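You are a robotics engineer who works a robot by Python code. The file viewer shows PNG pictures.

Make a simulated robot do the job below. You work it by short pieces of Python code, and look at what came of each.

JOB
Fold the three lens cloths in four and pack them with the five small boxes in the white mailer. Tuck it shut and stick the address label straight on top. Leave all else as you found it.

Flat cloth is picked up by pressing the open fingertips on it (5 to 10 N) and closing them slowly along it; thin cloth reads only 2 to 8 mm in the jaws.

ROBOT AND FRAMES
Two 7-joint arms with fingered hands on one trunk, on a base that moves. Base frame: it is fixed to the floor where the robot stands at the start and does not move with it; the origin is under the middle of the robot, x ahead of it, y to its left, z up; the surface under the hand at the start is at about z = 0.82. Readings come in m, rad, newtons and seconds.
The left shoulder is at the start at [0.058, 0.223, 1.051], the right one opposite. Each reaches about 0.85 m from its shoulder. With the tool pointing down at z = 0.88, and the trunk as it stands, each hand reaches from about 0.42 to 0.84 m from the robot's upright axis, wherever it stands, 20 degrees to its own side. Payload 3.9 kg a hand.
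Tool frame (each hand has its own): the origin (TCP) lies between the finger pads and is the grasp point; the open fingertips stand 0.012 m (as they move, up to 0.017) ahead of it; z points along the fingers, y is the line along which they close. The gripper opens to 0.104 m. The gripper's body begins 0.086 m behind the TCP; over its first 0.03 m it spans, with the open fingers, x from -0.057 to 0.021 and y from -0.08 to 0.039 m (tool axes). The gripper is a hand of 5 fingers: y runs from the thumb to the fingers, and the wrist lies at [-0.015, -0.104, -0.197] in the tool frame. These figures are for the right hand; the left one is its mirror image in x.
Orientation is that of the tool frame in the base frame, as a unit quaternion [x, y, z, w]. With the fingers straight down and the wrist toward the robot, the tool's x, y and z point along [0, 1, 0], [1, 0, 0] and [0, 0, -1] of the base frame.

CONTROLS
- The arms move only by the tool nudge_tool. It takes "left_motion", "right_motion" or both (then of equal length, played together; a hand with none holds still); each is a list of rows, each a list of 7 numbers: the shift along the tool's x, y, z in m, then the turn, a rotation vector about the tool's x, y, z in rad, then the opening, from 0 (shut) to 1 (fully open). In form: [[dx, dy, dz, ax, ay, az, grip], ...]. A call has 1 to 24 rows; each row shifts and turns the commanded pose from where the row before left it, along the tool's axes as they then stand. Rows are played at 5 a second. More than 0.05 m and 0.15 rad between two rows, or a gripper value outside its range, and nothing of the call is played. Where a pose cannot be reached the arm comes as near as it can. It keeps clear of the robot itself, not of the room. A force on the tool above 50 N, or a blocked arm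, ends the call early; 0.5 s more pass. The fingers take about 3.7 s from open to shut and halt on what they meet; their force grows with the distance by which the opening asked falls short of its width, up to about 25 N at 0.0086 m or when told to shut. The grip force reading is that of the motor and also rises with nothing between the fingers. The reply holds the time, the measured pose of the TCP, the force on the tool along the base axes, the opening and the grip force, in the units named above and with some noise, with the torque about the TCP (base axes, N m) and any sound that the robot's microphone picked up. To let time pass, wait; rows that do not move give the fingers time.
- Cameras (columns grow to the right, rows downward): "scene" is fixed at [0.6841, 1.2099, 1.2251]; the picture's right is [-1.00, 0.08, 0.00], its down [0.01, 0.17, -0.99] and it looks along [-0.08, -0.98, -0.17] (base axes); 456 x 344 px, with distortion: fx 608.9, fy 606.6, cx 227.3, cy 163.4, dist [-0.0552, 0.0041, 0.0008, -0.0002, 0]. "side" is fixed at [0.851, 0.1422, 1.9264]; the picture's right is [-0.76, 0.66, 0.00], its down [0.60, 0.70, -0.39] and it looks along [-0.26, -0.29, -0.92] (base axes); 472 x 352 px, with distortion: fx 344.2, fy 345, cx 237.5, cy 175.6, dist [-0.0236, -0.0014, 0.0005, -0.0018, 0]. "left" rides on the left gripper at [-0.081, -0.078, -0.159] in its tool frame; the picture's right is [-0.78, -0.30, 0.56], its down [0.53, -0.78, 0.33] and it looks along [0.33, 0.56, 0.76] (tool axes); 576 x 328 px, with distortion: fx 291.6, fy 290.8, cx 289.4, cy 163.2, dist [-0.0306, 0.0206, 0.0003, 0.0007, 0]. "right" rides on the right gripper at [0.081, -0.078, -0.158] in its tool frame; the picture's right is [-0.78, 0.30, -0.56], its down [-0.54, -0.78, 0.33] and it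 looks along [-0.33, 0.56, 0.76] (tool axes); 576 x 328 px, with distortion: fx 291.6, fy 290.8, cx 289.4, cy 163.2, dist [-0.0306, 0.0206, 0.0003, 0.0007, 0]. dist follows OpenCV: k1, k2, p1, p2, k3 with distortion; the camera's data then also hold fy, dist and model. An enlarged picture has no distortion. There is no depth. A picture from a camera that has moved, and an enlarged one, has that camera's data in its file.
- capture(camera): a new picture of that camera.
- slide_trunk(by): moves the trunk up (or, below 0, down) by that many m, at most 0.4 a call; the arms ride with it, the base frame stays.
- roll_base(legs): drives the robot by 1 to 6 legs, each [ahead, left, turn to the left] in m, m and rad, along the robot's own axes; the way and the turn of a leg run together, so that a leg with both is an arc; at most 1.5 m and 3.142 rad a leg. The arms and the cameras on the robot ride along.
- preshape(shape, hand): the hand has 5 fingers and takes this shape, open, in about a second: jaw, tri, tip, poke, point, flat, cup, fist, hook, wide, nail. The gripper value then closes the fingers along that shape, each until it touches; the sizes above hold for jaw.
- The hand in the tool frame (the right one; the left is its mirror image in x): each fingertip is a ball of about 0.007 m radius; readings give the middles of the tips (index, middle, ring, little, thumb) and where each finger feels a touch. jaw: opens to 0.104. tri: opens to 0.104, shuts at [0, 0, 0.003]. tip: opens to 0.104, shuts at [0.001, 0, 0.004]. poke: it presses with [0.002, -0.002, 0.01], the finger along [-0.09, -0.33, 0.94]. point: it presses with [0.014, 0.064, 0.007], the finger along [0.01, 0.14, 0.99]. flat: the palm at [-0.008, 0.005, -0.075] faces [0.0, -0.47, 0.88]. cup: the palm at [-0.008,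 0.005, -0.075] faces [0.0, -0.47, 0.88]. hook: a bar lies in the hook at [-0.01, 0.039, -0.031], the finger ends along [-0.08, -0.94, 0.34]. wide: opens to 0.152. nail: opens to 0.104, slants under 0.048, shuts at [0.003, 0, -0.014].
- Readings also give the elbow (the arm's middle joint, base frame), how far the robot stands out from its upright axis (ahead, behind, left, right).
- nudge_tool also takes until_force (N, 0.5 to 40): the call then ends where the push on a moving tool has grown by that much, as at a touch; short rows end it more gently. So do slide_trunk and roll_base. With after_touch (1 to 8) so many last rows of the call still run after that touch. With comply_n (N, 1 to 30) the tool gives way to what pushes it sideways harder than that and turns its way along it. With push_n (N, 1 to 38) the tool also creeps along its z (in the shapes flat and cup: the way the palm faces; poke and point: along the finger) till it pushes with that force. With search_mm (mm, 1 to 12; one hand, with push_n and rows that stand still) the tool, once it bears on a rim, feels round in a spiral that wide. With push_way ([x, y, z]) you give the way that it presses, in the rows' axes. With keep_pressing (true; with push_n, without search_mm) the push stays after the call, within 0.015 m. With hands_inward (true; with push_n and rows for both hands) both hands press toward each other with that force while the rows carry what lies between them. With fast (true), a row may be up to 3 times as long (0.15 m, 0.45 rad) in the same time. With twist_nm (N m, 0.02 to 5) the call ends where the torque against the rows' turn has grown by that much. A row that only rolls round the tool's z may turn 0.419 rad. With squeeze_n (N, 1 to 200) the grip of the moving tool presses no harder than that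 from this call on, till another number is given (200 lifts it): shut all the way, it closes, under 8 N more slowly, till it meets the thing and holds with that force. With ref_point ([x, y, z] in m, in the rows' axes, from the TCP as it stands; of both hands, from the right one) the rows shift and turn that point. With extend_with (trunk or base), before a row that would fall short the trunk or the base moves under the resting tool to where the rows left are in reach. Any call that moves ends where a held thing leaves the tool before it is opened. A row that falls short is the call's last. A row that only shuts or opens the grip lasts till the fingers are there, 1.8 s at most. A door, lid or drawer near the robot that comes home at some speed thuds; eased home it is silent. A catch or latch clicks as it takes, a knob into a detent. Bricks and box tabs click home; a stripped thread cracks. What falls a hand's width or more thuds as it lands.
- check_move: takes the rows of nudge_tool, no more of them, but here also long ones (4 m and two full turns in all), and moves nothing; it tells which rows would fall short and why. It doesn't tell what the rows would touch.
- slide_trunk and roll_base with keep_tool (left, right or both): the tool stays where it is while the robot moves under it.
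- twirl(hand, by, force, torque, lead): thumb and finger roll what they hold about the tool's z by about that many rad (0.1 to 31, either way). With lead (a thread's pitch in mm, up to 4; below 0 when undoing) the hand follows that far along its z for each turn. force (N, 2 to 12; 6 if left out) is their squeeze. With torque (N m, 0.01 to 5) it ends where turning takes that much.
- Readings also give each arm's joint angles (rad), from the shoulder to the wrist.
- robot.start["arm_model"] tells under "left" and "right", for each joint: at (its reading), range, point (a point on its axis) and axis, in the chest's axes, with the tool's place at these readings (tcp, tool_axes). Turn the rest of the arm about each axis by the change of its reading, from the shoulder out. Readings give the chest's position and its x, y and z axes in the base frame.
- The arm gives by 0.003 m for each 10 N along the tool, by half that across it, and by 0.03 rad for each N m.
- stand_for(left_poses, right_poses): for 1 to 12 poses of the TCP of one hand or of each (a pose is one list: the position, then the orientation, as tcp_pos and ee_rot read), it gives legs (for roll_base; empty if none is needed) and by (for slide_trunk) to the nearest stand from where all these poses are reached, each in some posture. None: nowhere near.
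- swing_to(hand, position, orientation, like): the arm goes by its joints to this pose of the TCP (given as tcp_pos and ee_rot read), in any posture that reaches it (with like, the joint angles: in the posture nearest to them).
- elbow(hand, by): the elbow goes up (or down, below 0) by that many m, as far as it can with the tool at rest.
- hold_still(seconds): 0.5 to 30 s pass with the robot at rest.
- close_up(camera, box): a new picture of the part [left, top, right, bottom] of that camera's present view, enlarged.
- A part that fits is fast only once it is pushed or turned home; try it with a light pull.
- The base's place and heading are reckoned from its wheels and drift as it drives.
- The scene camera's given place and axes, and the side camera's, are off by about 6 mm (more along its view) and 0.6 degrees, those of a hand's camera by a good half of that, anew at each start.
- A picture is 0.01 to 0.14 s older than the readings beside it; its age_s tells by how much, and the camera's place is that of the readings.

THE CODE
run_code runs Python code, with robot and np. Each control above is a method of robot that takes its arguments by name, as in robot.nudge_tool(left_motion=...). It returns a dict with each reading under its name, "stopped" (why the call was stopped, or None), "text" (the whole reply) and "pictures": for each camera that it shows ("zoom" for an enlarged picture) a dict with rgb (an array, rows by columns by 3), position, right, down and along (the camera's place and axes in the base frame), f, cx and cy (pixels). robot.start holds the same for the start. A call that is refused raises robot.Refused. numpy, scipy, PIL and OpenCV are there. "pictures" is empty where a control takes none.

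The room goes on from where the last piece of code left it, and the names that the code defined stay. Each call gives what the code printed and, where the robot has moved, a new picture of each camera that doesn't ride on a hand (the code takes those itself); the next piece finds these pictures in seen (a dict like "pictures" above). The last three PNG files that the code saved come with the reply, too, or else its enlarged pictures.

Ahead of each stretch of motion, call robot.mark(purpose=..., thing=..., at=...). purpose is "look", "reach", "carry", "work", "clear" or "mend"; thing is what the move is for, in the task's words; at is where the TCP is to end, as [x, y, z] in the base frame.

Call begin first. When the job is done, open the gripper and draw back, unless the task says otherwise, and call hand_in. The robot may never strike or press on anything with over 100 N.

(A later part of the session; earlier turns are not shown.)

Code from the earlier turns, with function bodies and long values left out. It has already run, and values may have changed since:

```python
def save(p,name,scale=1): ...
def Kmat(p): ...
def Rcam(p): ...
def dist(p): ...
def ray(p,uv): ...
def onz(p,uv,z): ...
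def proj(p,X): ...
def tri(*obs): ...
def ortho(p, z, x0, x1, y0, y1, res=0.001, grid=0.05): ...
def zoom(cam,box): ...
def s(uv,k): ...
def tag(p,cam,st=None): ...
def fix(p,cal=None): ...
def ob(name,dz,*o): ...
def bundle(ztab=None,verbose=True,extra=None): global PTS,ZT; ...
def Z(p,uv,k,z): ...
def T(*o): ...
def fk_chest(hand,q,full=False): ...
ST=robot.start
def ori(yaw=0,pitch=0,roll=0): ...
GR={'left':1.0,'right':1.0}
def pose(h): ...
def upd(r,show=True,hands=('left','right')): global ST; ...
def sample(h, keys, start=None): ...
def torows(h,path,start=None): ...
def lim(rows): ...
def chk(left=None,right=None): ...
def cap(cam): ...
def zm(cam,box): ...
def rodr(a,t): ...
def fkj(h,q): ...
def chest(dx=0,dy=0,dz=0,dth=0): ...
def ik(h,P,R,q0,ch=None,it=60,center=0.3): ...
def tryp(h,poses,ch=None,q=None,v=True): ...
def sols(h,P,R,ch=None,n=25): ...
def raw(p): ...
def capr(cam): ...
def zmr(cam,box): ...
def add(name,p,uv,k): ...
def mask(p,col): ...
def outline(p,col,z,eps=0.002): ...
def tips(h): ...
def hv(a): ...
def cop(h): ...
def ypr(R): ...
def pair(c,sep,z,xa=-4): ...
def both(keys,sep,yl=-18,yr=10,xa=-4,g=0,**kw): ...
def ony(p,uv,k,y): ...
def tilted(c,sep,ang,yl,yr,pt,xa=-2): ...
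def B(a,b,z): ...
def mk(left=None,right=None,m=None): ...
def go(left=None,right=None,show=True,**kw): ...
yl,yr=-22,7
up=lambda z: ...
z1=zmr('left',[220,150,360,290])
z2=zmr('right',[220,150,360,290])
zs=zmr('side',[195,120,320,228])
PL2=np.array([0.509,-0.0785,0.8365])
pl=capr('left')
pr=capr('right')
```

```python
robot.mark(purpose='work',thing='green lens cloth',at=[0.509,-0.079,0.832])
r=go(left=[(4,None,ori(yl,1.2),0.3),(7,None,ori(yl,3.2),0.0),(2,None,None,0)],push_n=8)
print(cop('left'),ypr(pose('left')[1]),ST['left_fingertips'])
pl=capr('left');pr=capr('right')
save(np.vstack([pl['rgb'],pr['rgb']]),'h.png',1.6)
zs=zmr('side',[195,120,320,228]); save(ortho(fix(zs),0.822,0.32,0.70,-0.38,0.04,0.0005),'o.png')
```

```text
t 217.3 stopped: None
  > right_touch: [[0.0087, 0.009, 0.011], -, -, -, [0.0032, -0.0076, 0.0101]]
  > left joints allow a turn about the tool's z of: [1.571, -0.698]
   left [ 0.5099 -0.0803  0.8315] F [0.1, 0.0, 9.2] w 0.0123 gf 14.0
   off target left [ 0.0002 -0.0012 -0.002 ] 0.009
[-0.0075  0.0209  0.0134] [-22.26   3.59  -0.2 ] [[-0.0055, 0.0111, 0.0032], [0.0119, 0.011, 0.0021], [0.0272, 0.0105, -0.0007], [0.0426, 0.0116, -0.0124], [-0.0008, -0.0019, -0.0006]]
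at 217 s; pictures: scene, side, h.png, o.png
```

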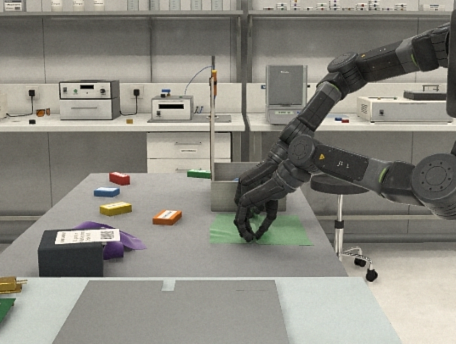

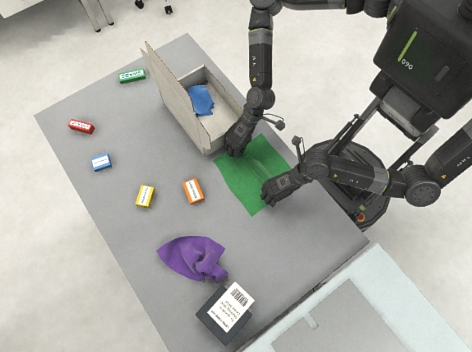

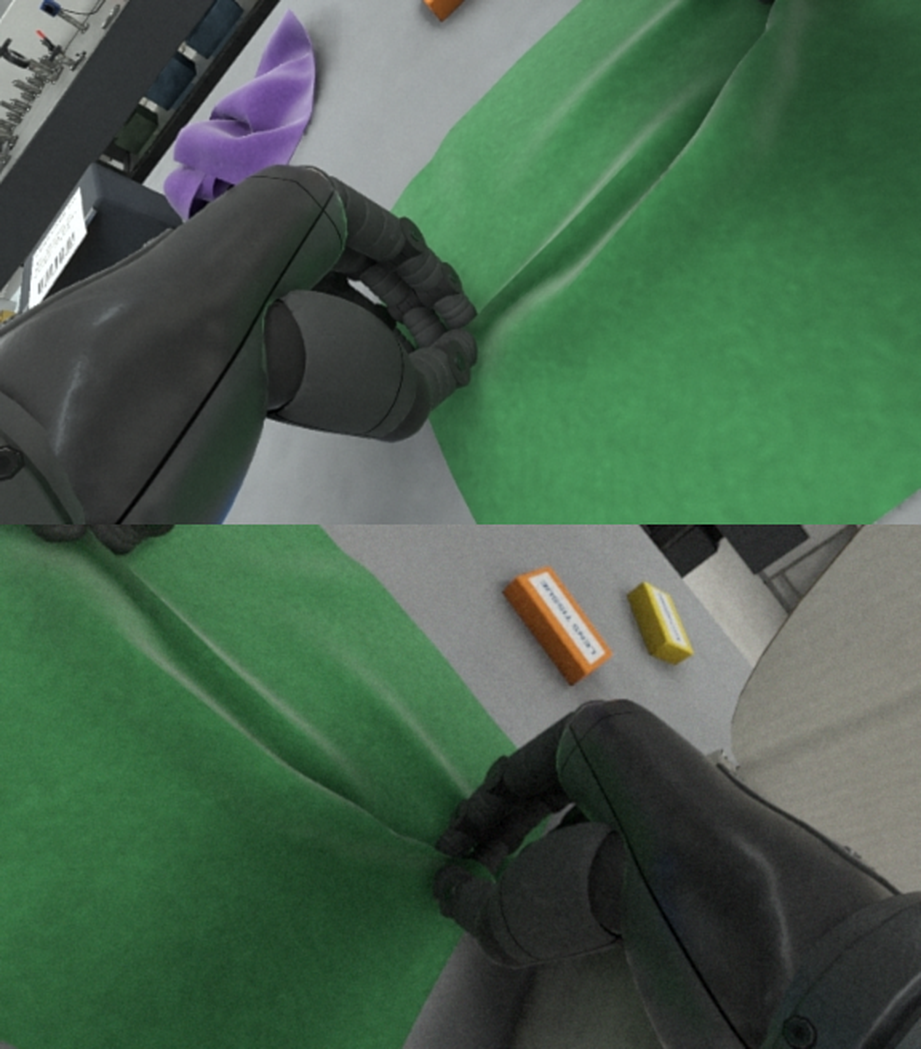

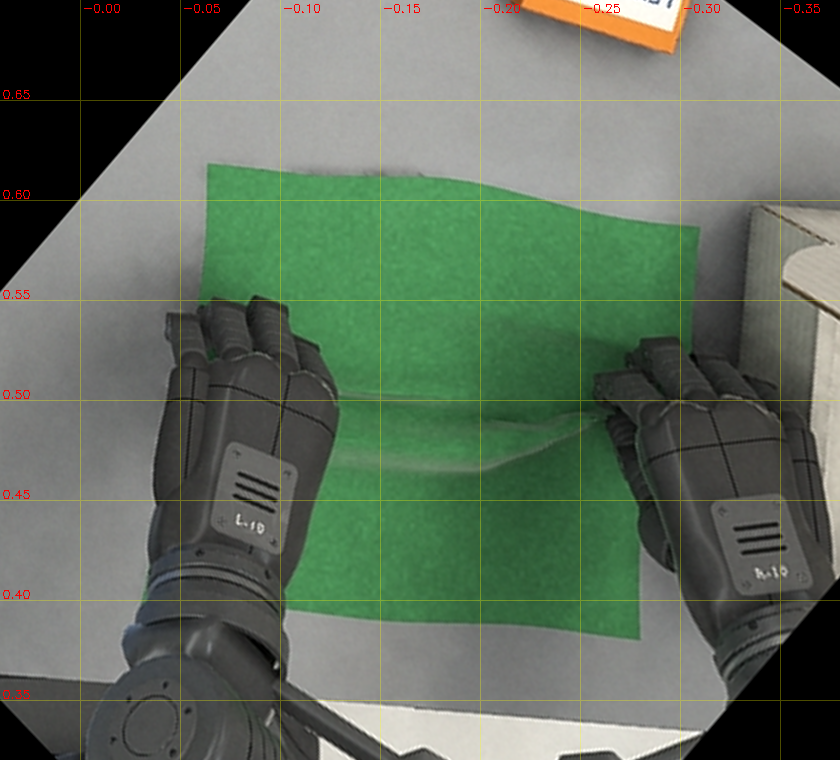

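```python
pL=pose('left')[0];pR=pose('right')[0]
robot.mark(purpose='work',thing='green lens cloth',at=[0.50,-0.16,0.97])
r=go(left=[(5,np.r_[pL[:2],0.875],ori(yl,3),0)],right=[(5,np.r_[pR[:2],0.875],ori(yr,3),0)])
pl=capr('left');pr=capr('right')
save(np.vstack([pl['rgb'],pr['rgb']]),'h.png',1.6)
z1=zmr('scene',[195,180,315,270]); save(z1,'z1.png',2)
```

```text
t 218.9 stopped: None
  > left joints allow a turn about the tool's z of: [1.745, -0.873]
  > right joints allow a turn about the tool's z of: [2.443, -0.349]
   left [ 0.5094 -0.0784  0.8688] F [-0.4, -0.5, -0.3] w 0.0073 gf 14.1
   right [ 0.4932 -0.267   0.8715] F [0.1, 0.1, -0.2] w 0.0053 gf 14.5
   off target left [-0.0005  0.0019 -0.0062] 0.008
   off target right [ 0.0001 -0.0002 -0.0035] 0.006
at 219 s; pictures: scene, side, h.png, z1.png
```

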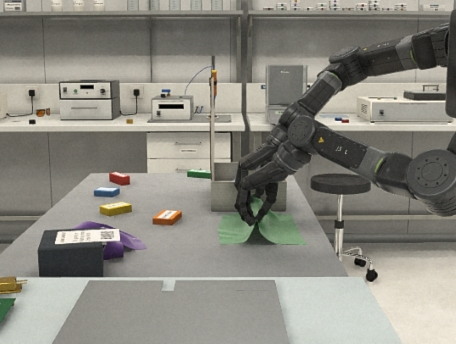

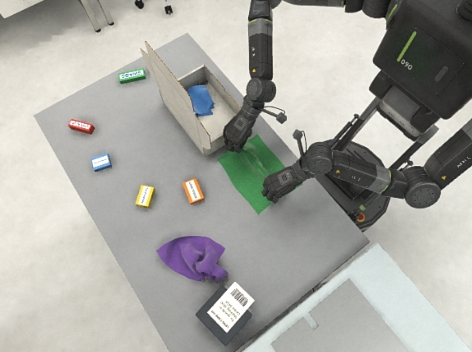

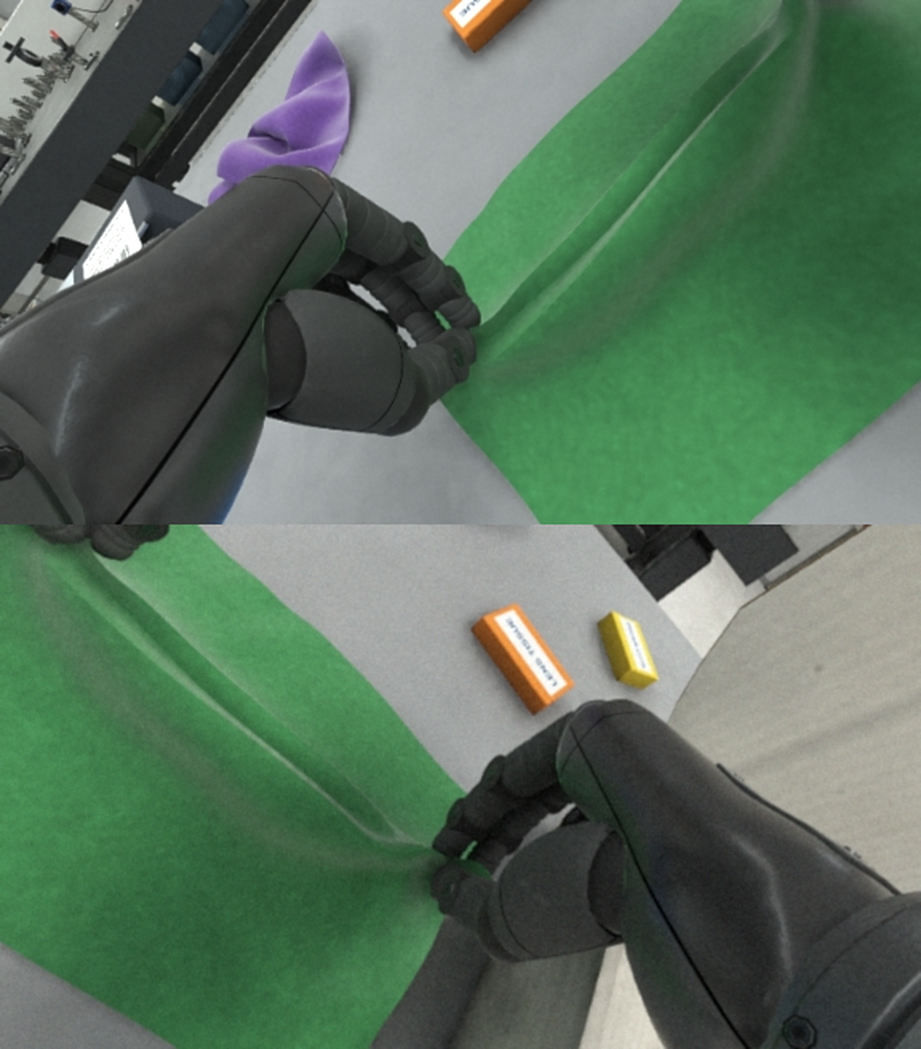

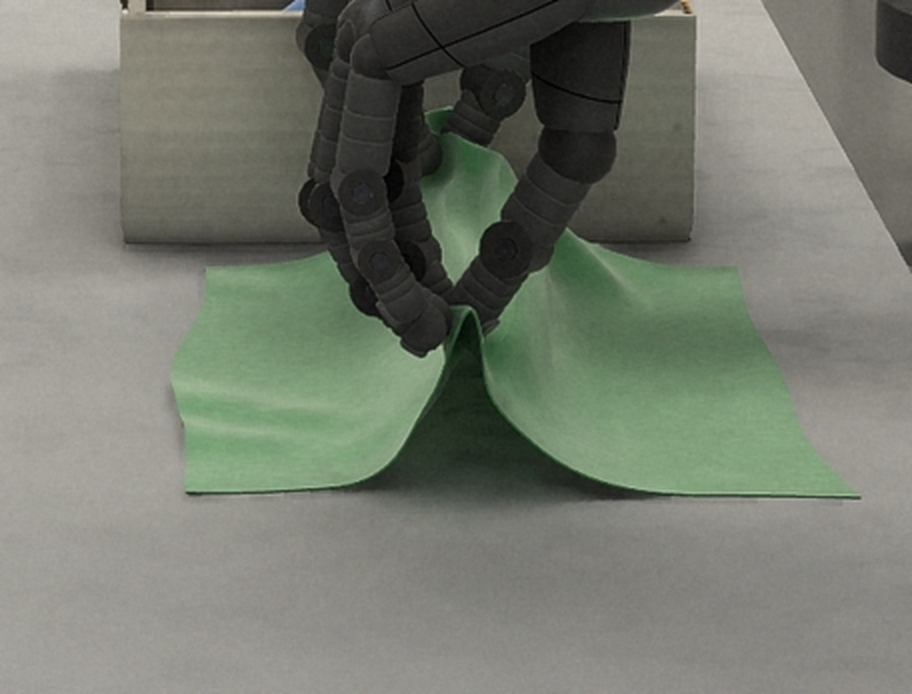

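```python
zs=zmr('side',[195,120,320,228]); save(ortho(fix(zs),0.822,0.32,0.70,-0.38,0.04,0.0005),'o.png')
far=[(187,492),(280,490),(340,486),(380,472),(410,430),(440,365),(458,325),(467,308)]
near=[(467,308),(480,335),(485,390),(515,435),(570,472),(630,490),(740,494),(860,497)]
def edge(pts):
    W=[]
    for uv in pts:
        y=-0.05
        for i in range(3):
            P=ony(z1,uv,2,y); y=-0.049-(P[0]-0.51)*0.14
        W.append(P)
    W=np.array(W); return W,np.linalg.norm(np.diff(W,axis=0),axis=1).sum()
for e in (far,near): print(*edge(e))
```

```text
[[ 0.5949 -0.0609  0.8172]
 [ 0.5685 -0.0572  0.8183]
 [ 0.5516 -0.0548  0.8197]
 [ 0.5403 -0.0532  0.8241]
 [ 0.5319 -0.0521  0.8366]
 [ 0.5236 -0.0509  0.8559]
 [ 0.5186 -0.0502  0.8677]
 [ 0.5162 -0.0499  0.8727]] 0.11056228583984526
[[ 0.5162 -0.0499  0.8727]
 [ 0.5125 -0.0493  0.8649]
 [ 0.5109 -0.0491  0.8488]
 [ 0.5024 -0.0479  0.8356]
 [ 0.4869 -0.0458  0.825 ]
 [ 0.47   -0.0434  0.82  ]
 [ 0.4391 -0.0391  0.8193]
 [ 0.4056 -0.0344  0.819 ]] 0.1423023670432029
at 219 s; pictures: o.png
```

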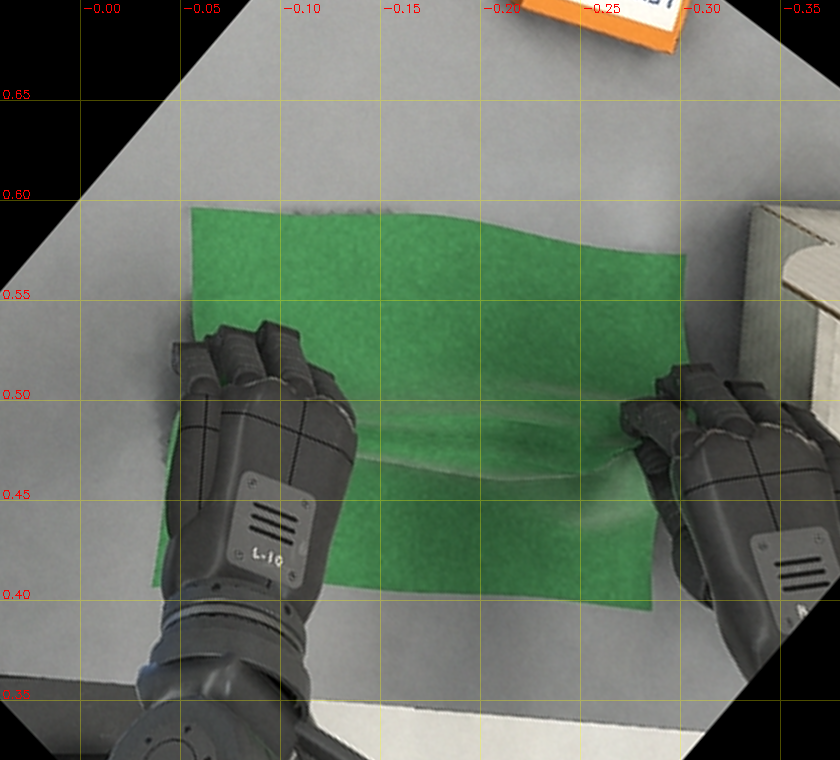

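```python
pL=pose('left')[0];pR=pose('right')[0]; sep=np.linalg.norm((pL-pR)[:2]); cc=(pL+pR)/2; print(sep,cc,np.degrees(np.arctan2(*(pL-pR)[1::-1]))-90)
robot.mark(purpose='work',thing='green lens cloth',at=[0.61,-0.05,0.985])
keys=[(4,(cc[0],cc[1]+0.01),0.95,4),(3,(0.525,-0.115),0.99,8),(4,(0.61,-0.05),0.985,12)]
r=both(keys,sep,yl=-20,yr=10,xa=-5)
z1=zmr('scene',[150,130,290,235]); save(z1,'z1.png',2)
pl=capr('left');pr=capr('right')
save(np.vstack([pl['rgb'],pr['rgb']]),'h.png',1.6)
print(ST['left_joint angles'],ST['right_joint angles'])
```

```text
0.18929447958141835 [ 0.5013 -0.1727  0.8701] -4.909432163645377
t 222.4 stopped: None
  > left joints allow a turn about the tool's z of: [1.571, -1.92]
  > right joints allow a turn about the tool's z of: [2.443, -0.524]
   left [0.6198 0.0432 0.9845] F [-0.4, 0.1, -0.5] w 0.0071 gf 14.4
   right [ 0.6026 -0.1444  0.9842] F [-0.3, -0.1, 0.0] w 0.0053 gf 14.7
[0.876, 0.237, -0.733, 1.44, 0.44, -1.161, 0.377] [1.478, 0.677, -1.726, 1.628, 0.684, -0.862, 1.171]
at 223 s; pictures: scene, side, z1.png, h.png
```

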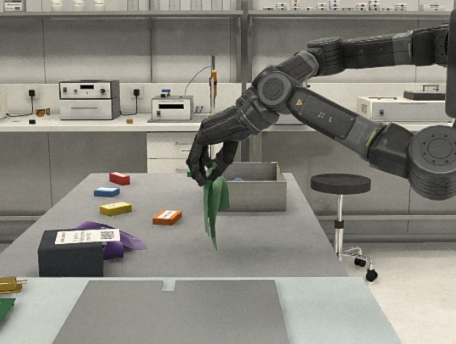

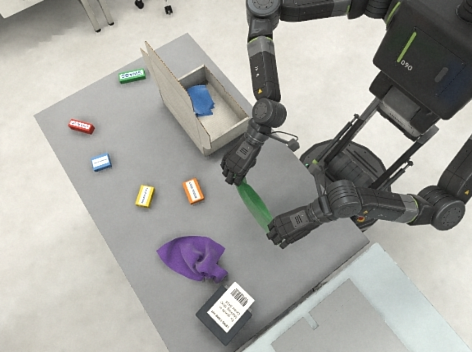

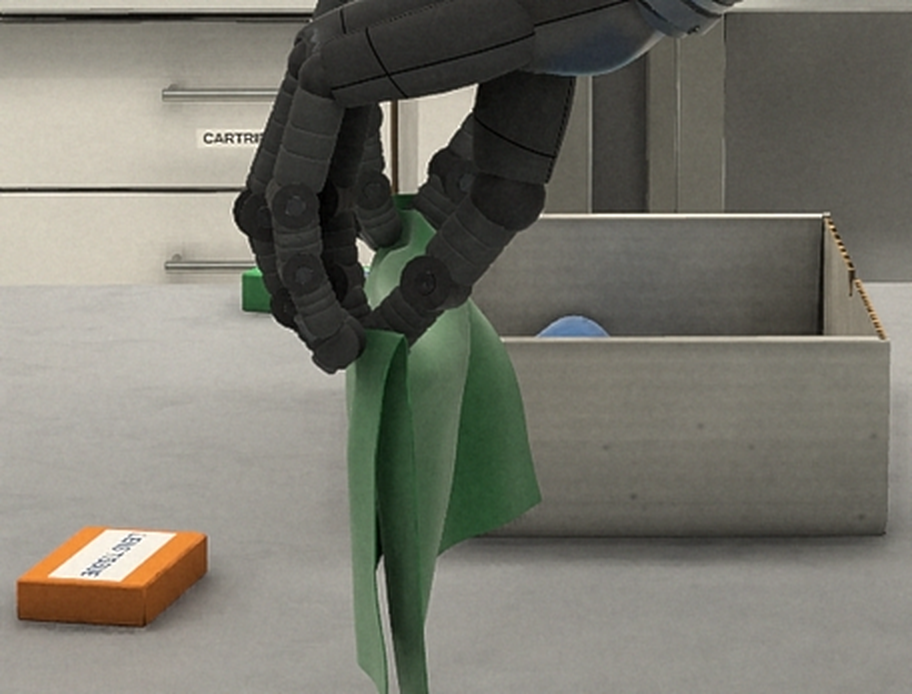

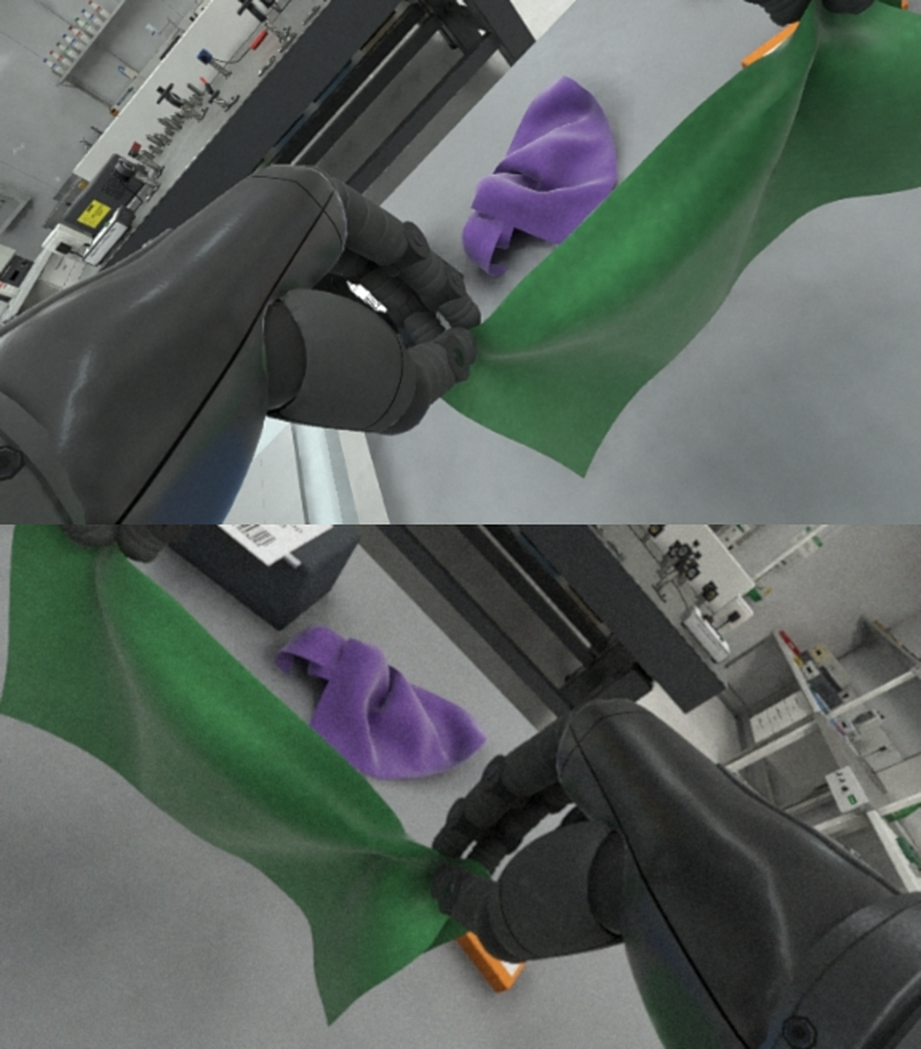

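```python
z1=zmr('scene',[160,165,280,255]); save(z1,'z1.png',2)
zs=zmr('side',[220,165,300,245]); save(zs,'z2.png',2)
print(T((pl,(585,477),1.6),(pr,(0,713-525),1.6)), T((pl,(921,188),1.6),(pr,(328,1025-525),1.6)))
```

```text
(array([0.6135, 0.0749, 0.8334]), [0.0006, 0.0006]) (array([ 0.5868, -0.1744,  0.8265]), [0.0064, 0.0064])
at 224 s; pictures: z1.png, z2.png
```

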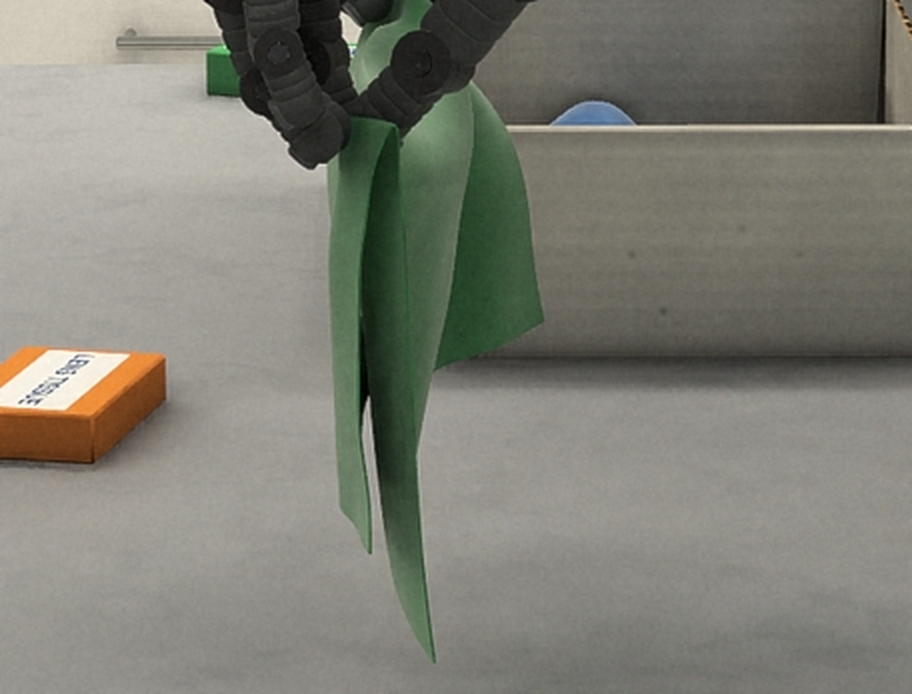

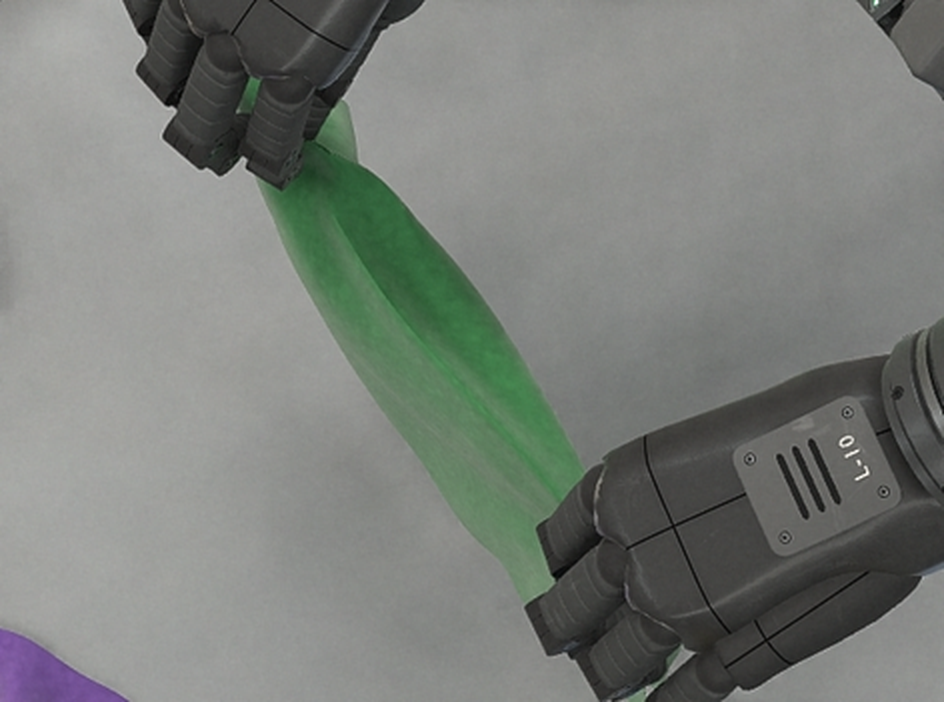

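```python
def bothk(keys,sep,yl,yr,xa,g=0):
    L=[];R=[]
    for n,c,z,pt in keys:
        a,b=pair(c,sep,z,xa);L.append((n,a,ori(yl,pt),g));R.append((n,b,ori(yr,pt),g))
    return L,R
keys=[(5,(0.515,-0.043),0.937,18),(5,(0.448,-0.037),0.872,26),(3,(0.415,-0.034),0.838,30)]
L,Rr=bothk(keys,sep,-20,10,-5)
c=chk(L,Rr)
print(tryp('right',[(p,R) for n,p,R,g in Rr]));print(tryp('left',[(p,R) for n,p,R,g in L]))
```

```text
rows left 13 max step 0.023 turn 0.028
  rows right 13 max step 0.023 turn 0.028
every row is in reach
left fingertips at the last pose, as now bent (base frame): [[0.431, 0.051, 0.84], [0.435, 0.067, 0.841], [0.437, 0.084, 0.841], [0.439, 0.1, 0.853], [0.422, 0.061, 0.837]]
right fingertips at the last pose, as now bent (base frame): [[0.415, -0.119, 0.839], [0.419, -0.136, 0.84], [0.414, -0.154, 0.84], [0.413, -0.169, 0.852], [0.402, -0.127, 0.835]]
right [ 0.507 -0.137  0.937] err 0.000 marg 0.52 [ 1.13  0.82 -1.56  2.    0.21 -1.04  1.38] elbow [ 0.23 -0.45  1.15]
right [ 0.44  -0.131  0.872] err 0.000 marg 0.44 [ 0.69  0.84 -1.44  2.07 -0.34 -1.07  1.52] elbow [ 0.16 -0.45  1.07]
right [ 0.407 -0.128  0.838] err 0.000 marg 0.47 [ 0.42  0.81 -1.33  2.04 -0.62 -1.02  1.57] elbow [ 0.12 -0.45  1.03]
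(np.float64(0.0), np.float64(0.44))
left [0.523 0.051 0.937] err 0.000 marg 0.66 [ 0.6   0.44 -0.83  1.86  0.22 -1.09  0.63] elbow [0.19 0.35 1.01]
left [0.456 0.057 0.872] err 0.000 marg 0.55 [ 0.28  0.52 -0.86  1.97 -0.17 -0.85  0.83] elbow [0.11 0.37 0.97]
left [0.423 0.06  0.838] err 0.000 marg 0.56 [ 0.11  0.52 -0.84  1.95 -0.44 -0.7   0.96] elbow [0.06 0.37 0.96]
(np.float64(0.0), np.float64(0.55))
at 224 s; pictures: scene, side
```

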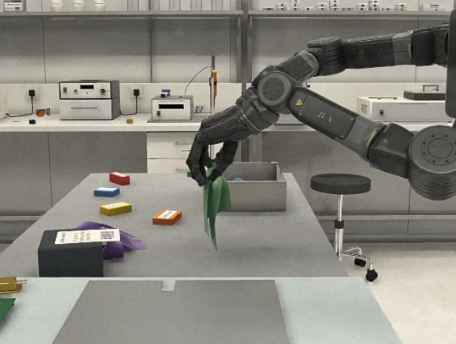

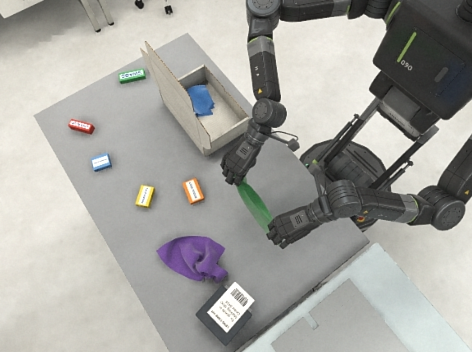

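```python
robot.mark(purpose='work',thing='green lens cloth',at=[0.415,-0.034,0.838])
r=both([(5,(0.515,-0.043),0.937,18),(2,(0.49,-0.041),0.912,21)],sep,-20,10,-5)
z1=zmr('scene',[185,175,305,265]); save(z1,'z1.png',2)
pl=capr('left');pr=capr('right')
save(np.vstack([pl['rgb'],pr['rgb']]),'h.png',1.6)
zs=zmr('side',[220,150,320,225]); save(zs,'z2.png',2)
```

```text
t 225.9 stopped: None
  > left joints allow a turn about the tool's z of: [4.014, -1.047]
  > right joints allow a turn about the tool's z of: [1.92, -5.76]
   left [0.4973 0.053  0.9117] F [-0.1, -0.1, -0.5] w 0.0071 gf 13.6
   right [ 0.4811 -0.134   0.9124] F [-0.7, 0.3, 0.1] w 0.0053 gf 14.0
at 226 s; pictures: scene, side, z1.png, h.png, z2.png
```

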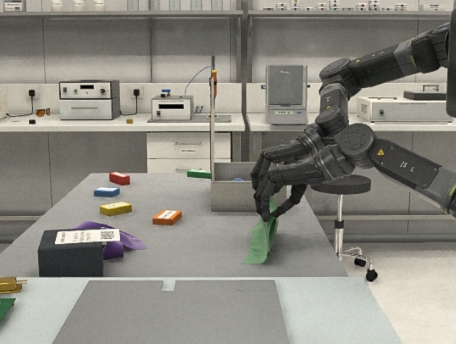

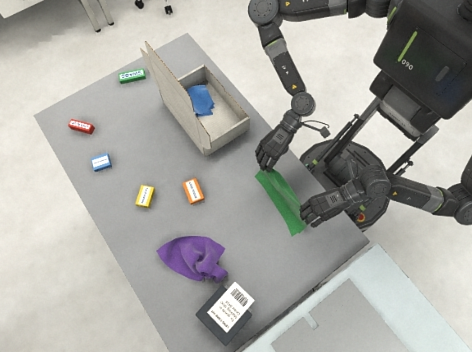

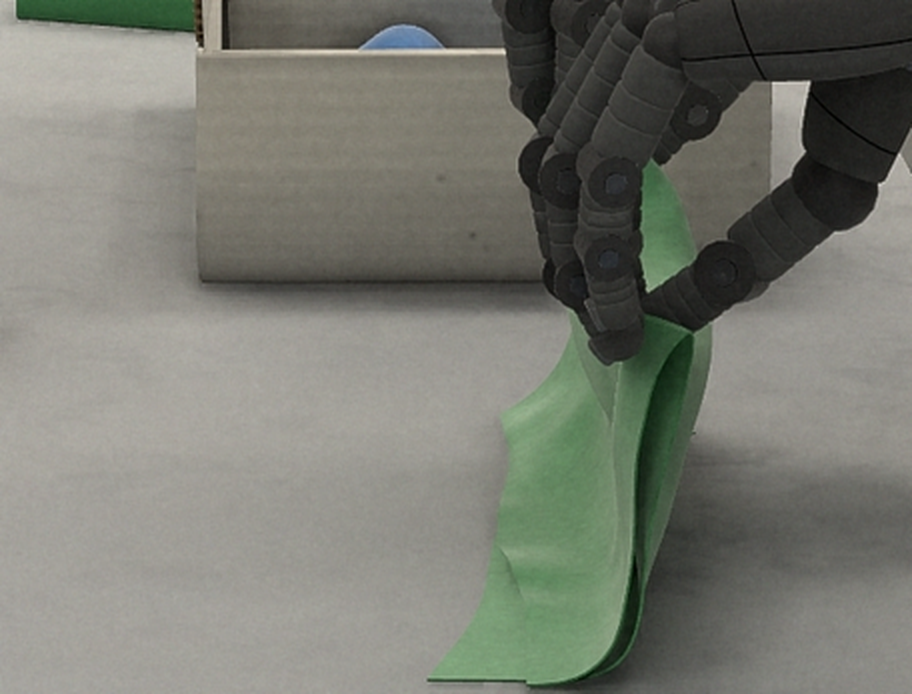

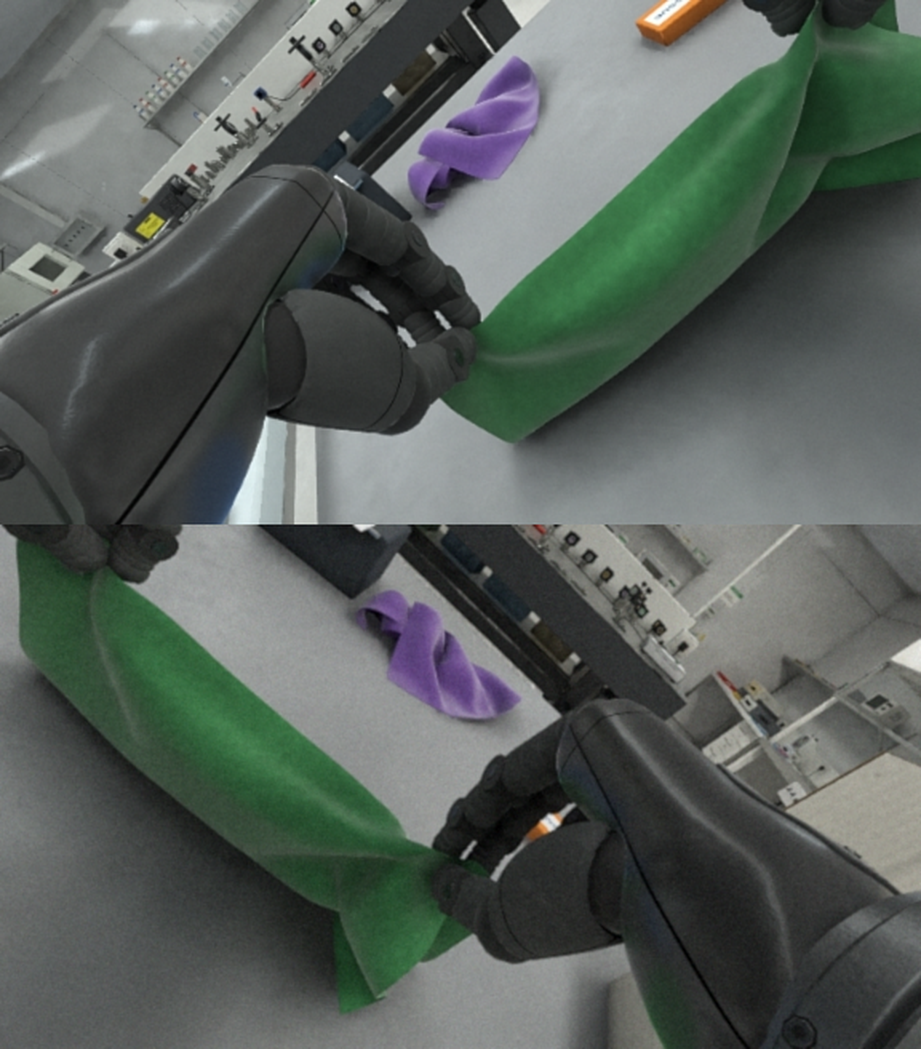

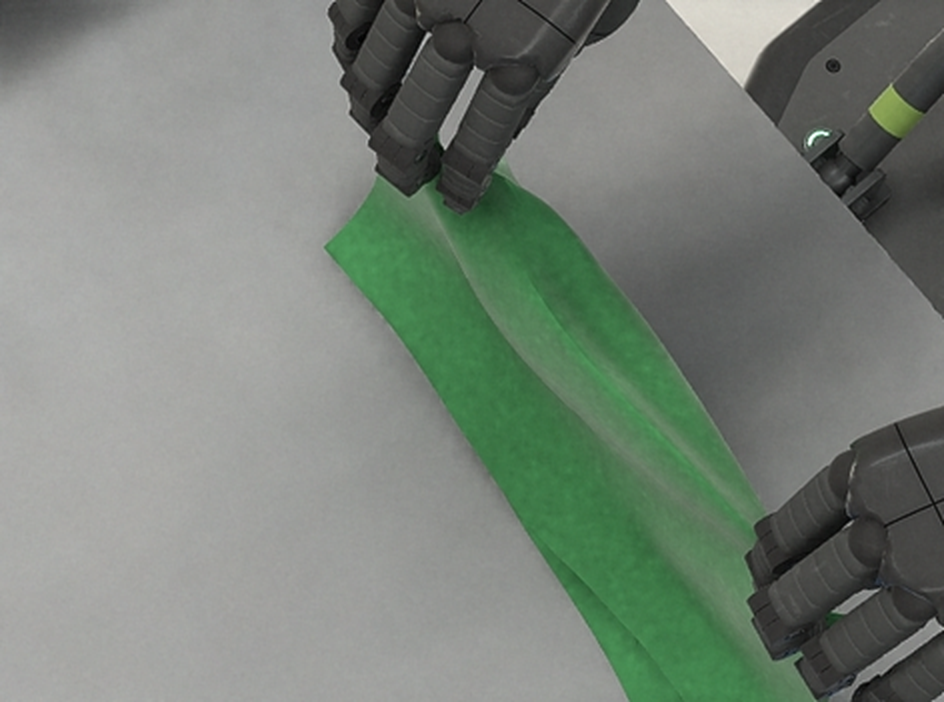

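```python
z1=zmr('right',[160,190,330,328]); save(z1,'z1.png',2)
z2=zmr('left',[440,0,576,150]); save(z2,'z2.png',2)
print(Z(pr,(342,1012-525),1.6,0.822))
```

```text
[ 0.4553 -0.1414  0.822 ]
at 226 s; pictures: z1.png, z2.png
```

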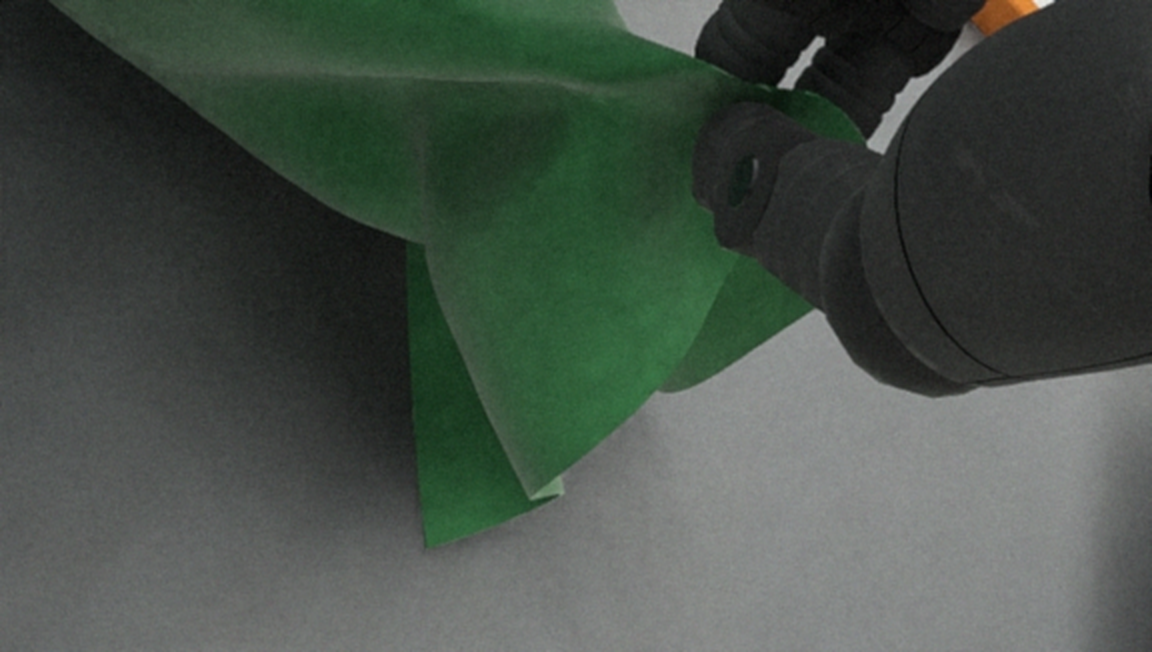

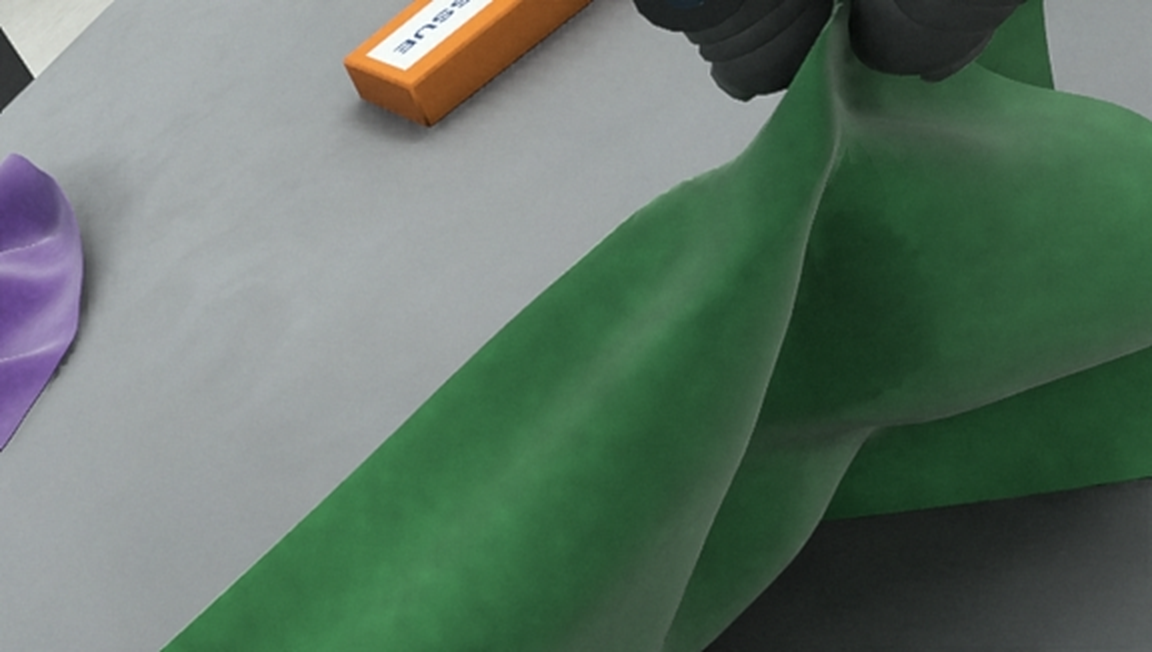

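```python
robot.mark(purpose='mend',thing='green lens cloth',at=[0.63,-0.053,0.99])
L,Rr=bothk([(4,(0.535,-0.045),0.985,28),(4,(0.63,-0.053),0.99,36)],sep,-24,28,-5)
c=chk(L,Rr)
r=go(L,Rr)
z1=zmr('scene',[150,165,270,255]); save(z1,'z1.png',2)
pl=capr('left');pr=capr('right')
save(np.vstack([pl['rgb'],pr['rgb']]),'h.png',1.6)
print(ST['left_joint angles'],ST['right_joint angles'])
```

```text
rows left 8 max step 0.029 turn 0.036
  rows right 8 max step 0.029 turn 0.085
every row is in reach
left fingertips at the last pose, as now bent (base frame): [[0.646, 0.032, 0.994], [0.651, 0.049, 0.995], [0.654, 0.065, 0.995], [0.656, 0.081, 1.006], [0.637, 0.043, 0.99]]
right fingertips at the last pose, as now bent (base frame): [[0.627, -0.137, 0.992], [0.636, -0.152, 0.993], [0.638, -0.171, 0.993], [0.64, -0.186, 1.003], [0.618, -0.148, 0.986]]
t 228.2 stopped: None
  > left joints allow a turn about the tool's z of: [0.524, -0.873]
  > right joints allow a turn about the tool's z of: [3.665, -5.236]
   left [0.6378 0.0424 0.9908] F [-0.5, 0.0, -0.4] w 0.0066 gf 14.1
   right [ 0.6219 -0.148   0.9897] F [-0.3, 0.2, 0.0] w 0.0052 gf 13.7
[0.696, 0.328, -0.726, 1.522, 0.232, -0.635, 0.45] [1.21, 0.826, -1.56, 1.59, -0.087, -0.297, 1.484]
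at 229 s; pictures: scene, side, z1.png, h.png
```

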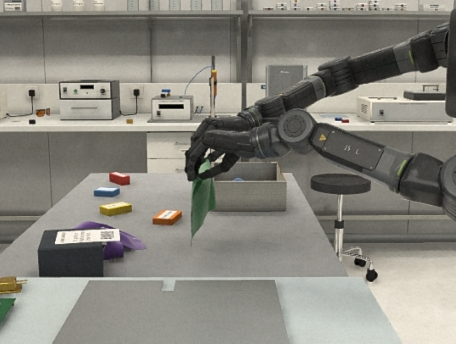

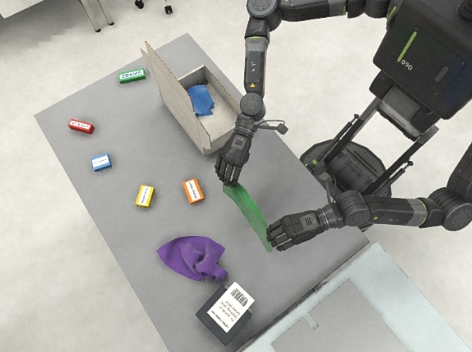

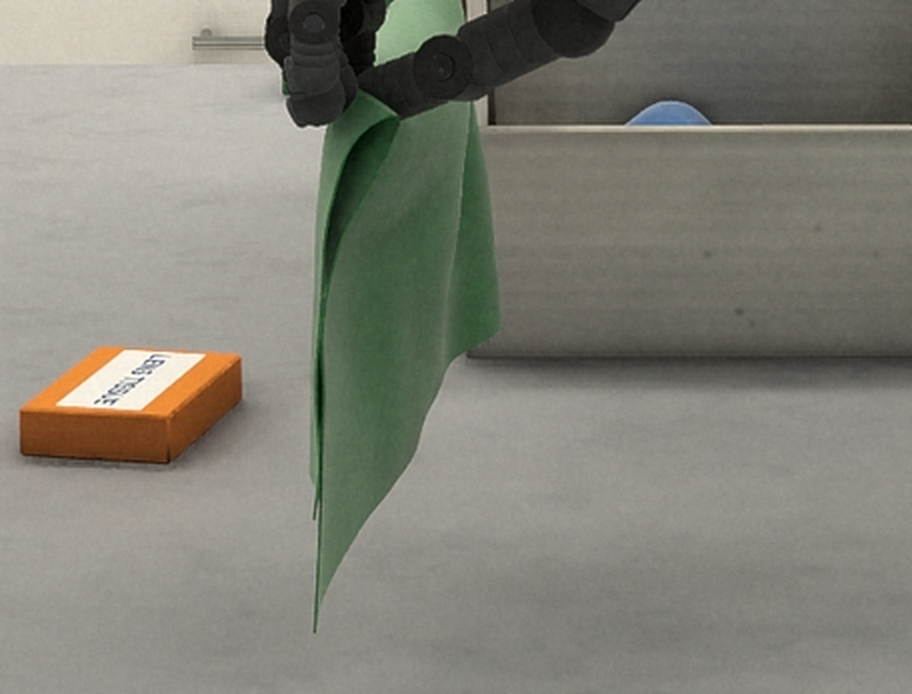

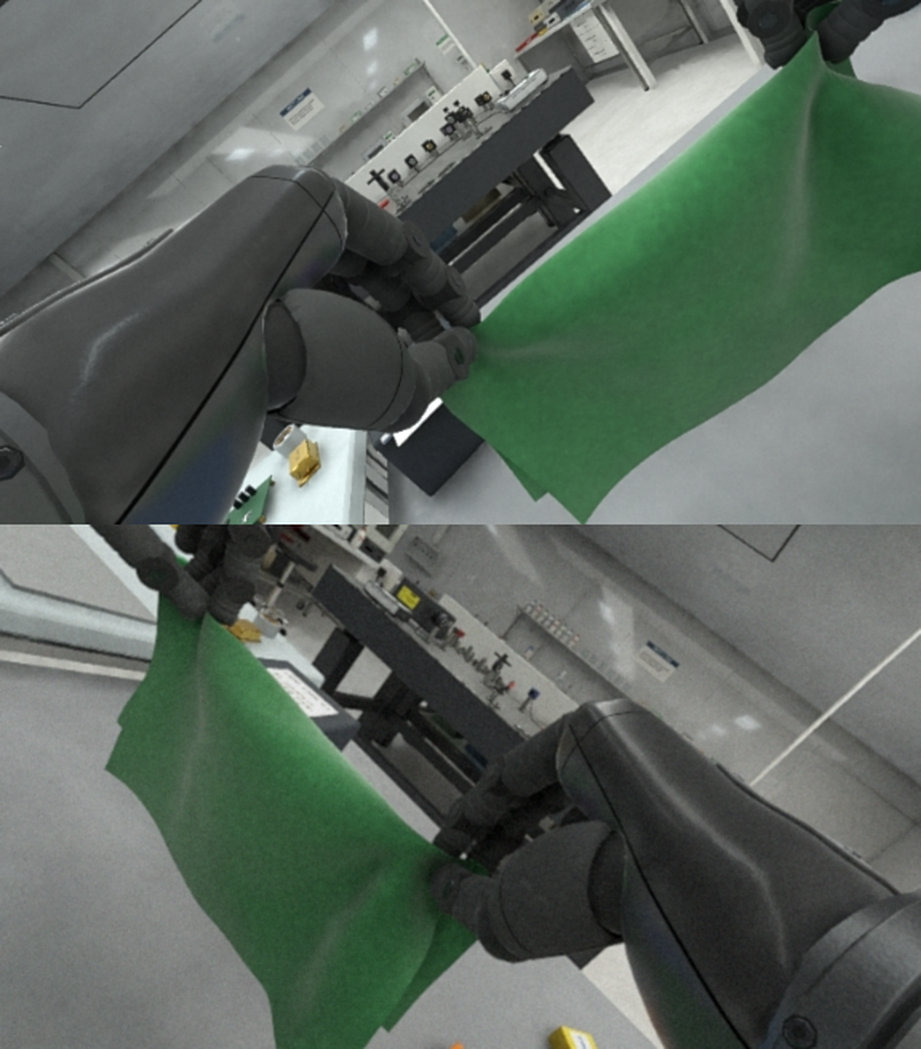

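```python
for uv in [(497,335),(475,110),(455,360),(410,465),(315,632)]: print(uv,ony(z1,uv,2,-0.17),ony(z1,uv,2,-0.12))
zs=zmr('side',[210,170,270,230]); save(zs,'z2.png',2)
z3=zmr('right',[130,190,330,328]); save(z3,'z3.png',2)
```

```text
(497, 335) [ 0.5969 -0.17    0.8693] [ 0.6001 -0.12    0.8821]
(475, 110) [ 0.6033 -0.17    0.9398] [ 0.6062 -0.12    0.9501]
(455, 360) [ 0.6099 -0.17    0.8617] [ 0.6125 -0.12    0.8748]
(410, 465) [ 0.6239 -0.17    0.8287] [ 0.6261 -0.12    0.843 ]
(315, 632) [ 0.6537 -0.17    0.776 ] [ 0.6548 -0.12    0.7922]
at 230 s; pictures: z2.png, z3.png
```

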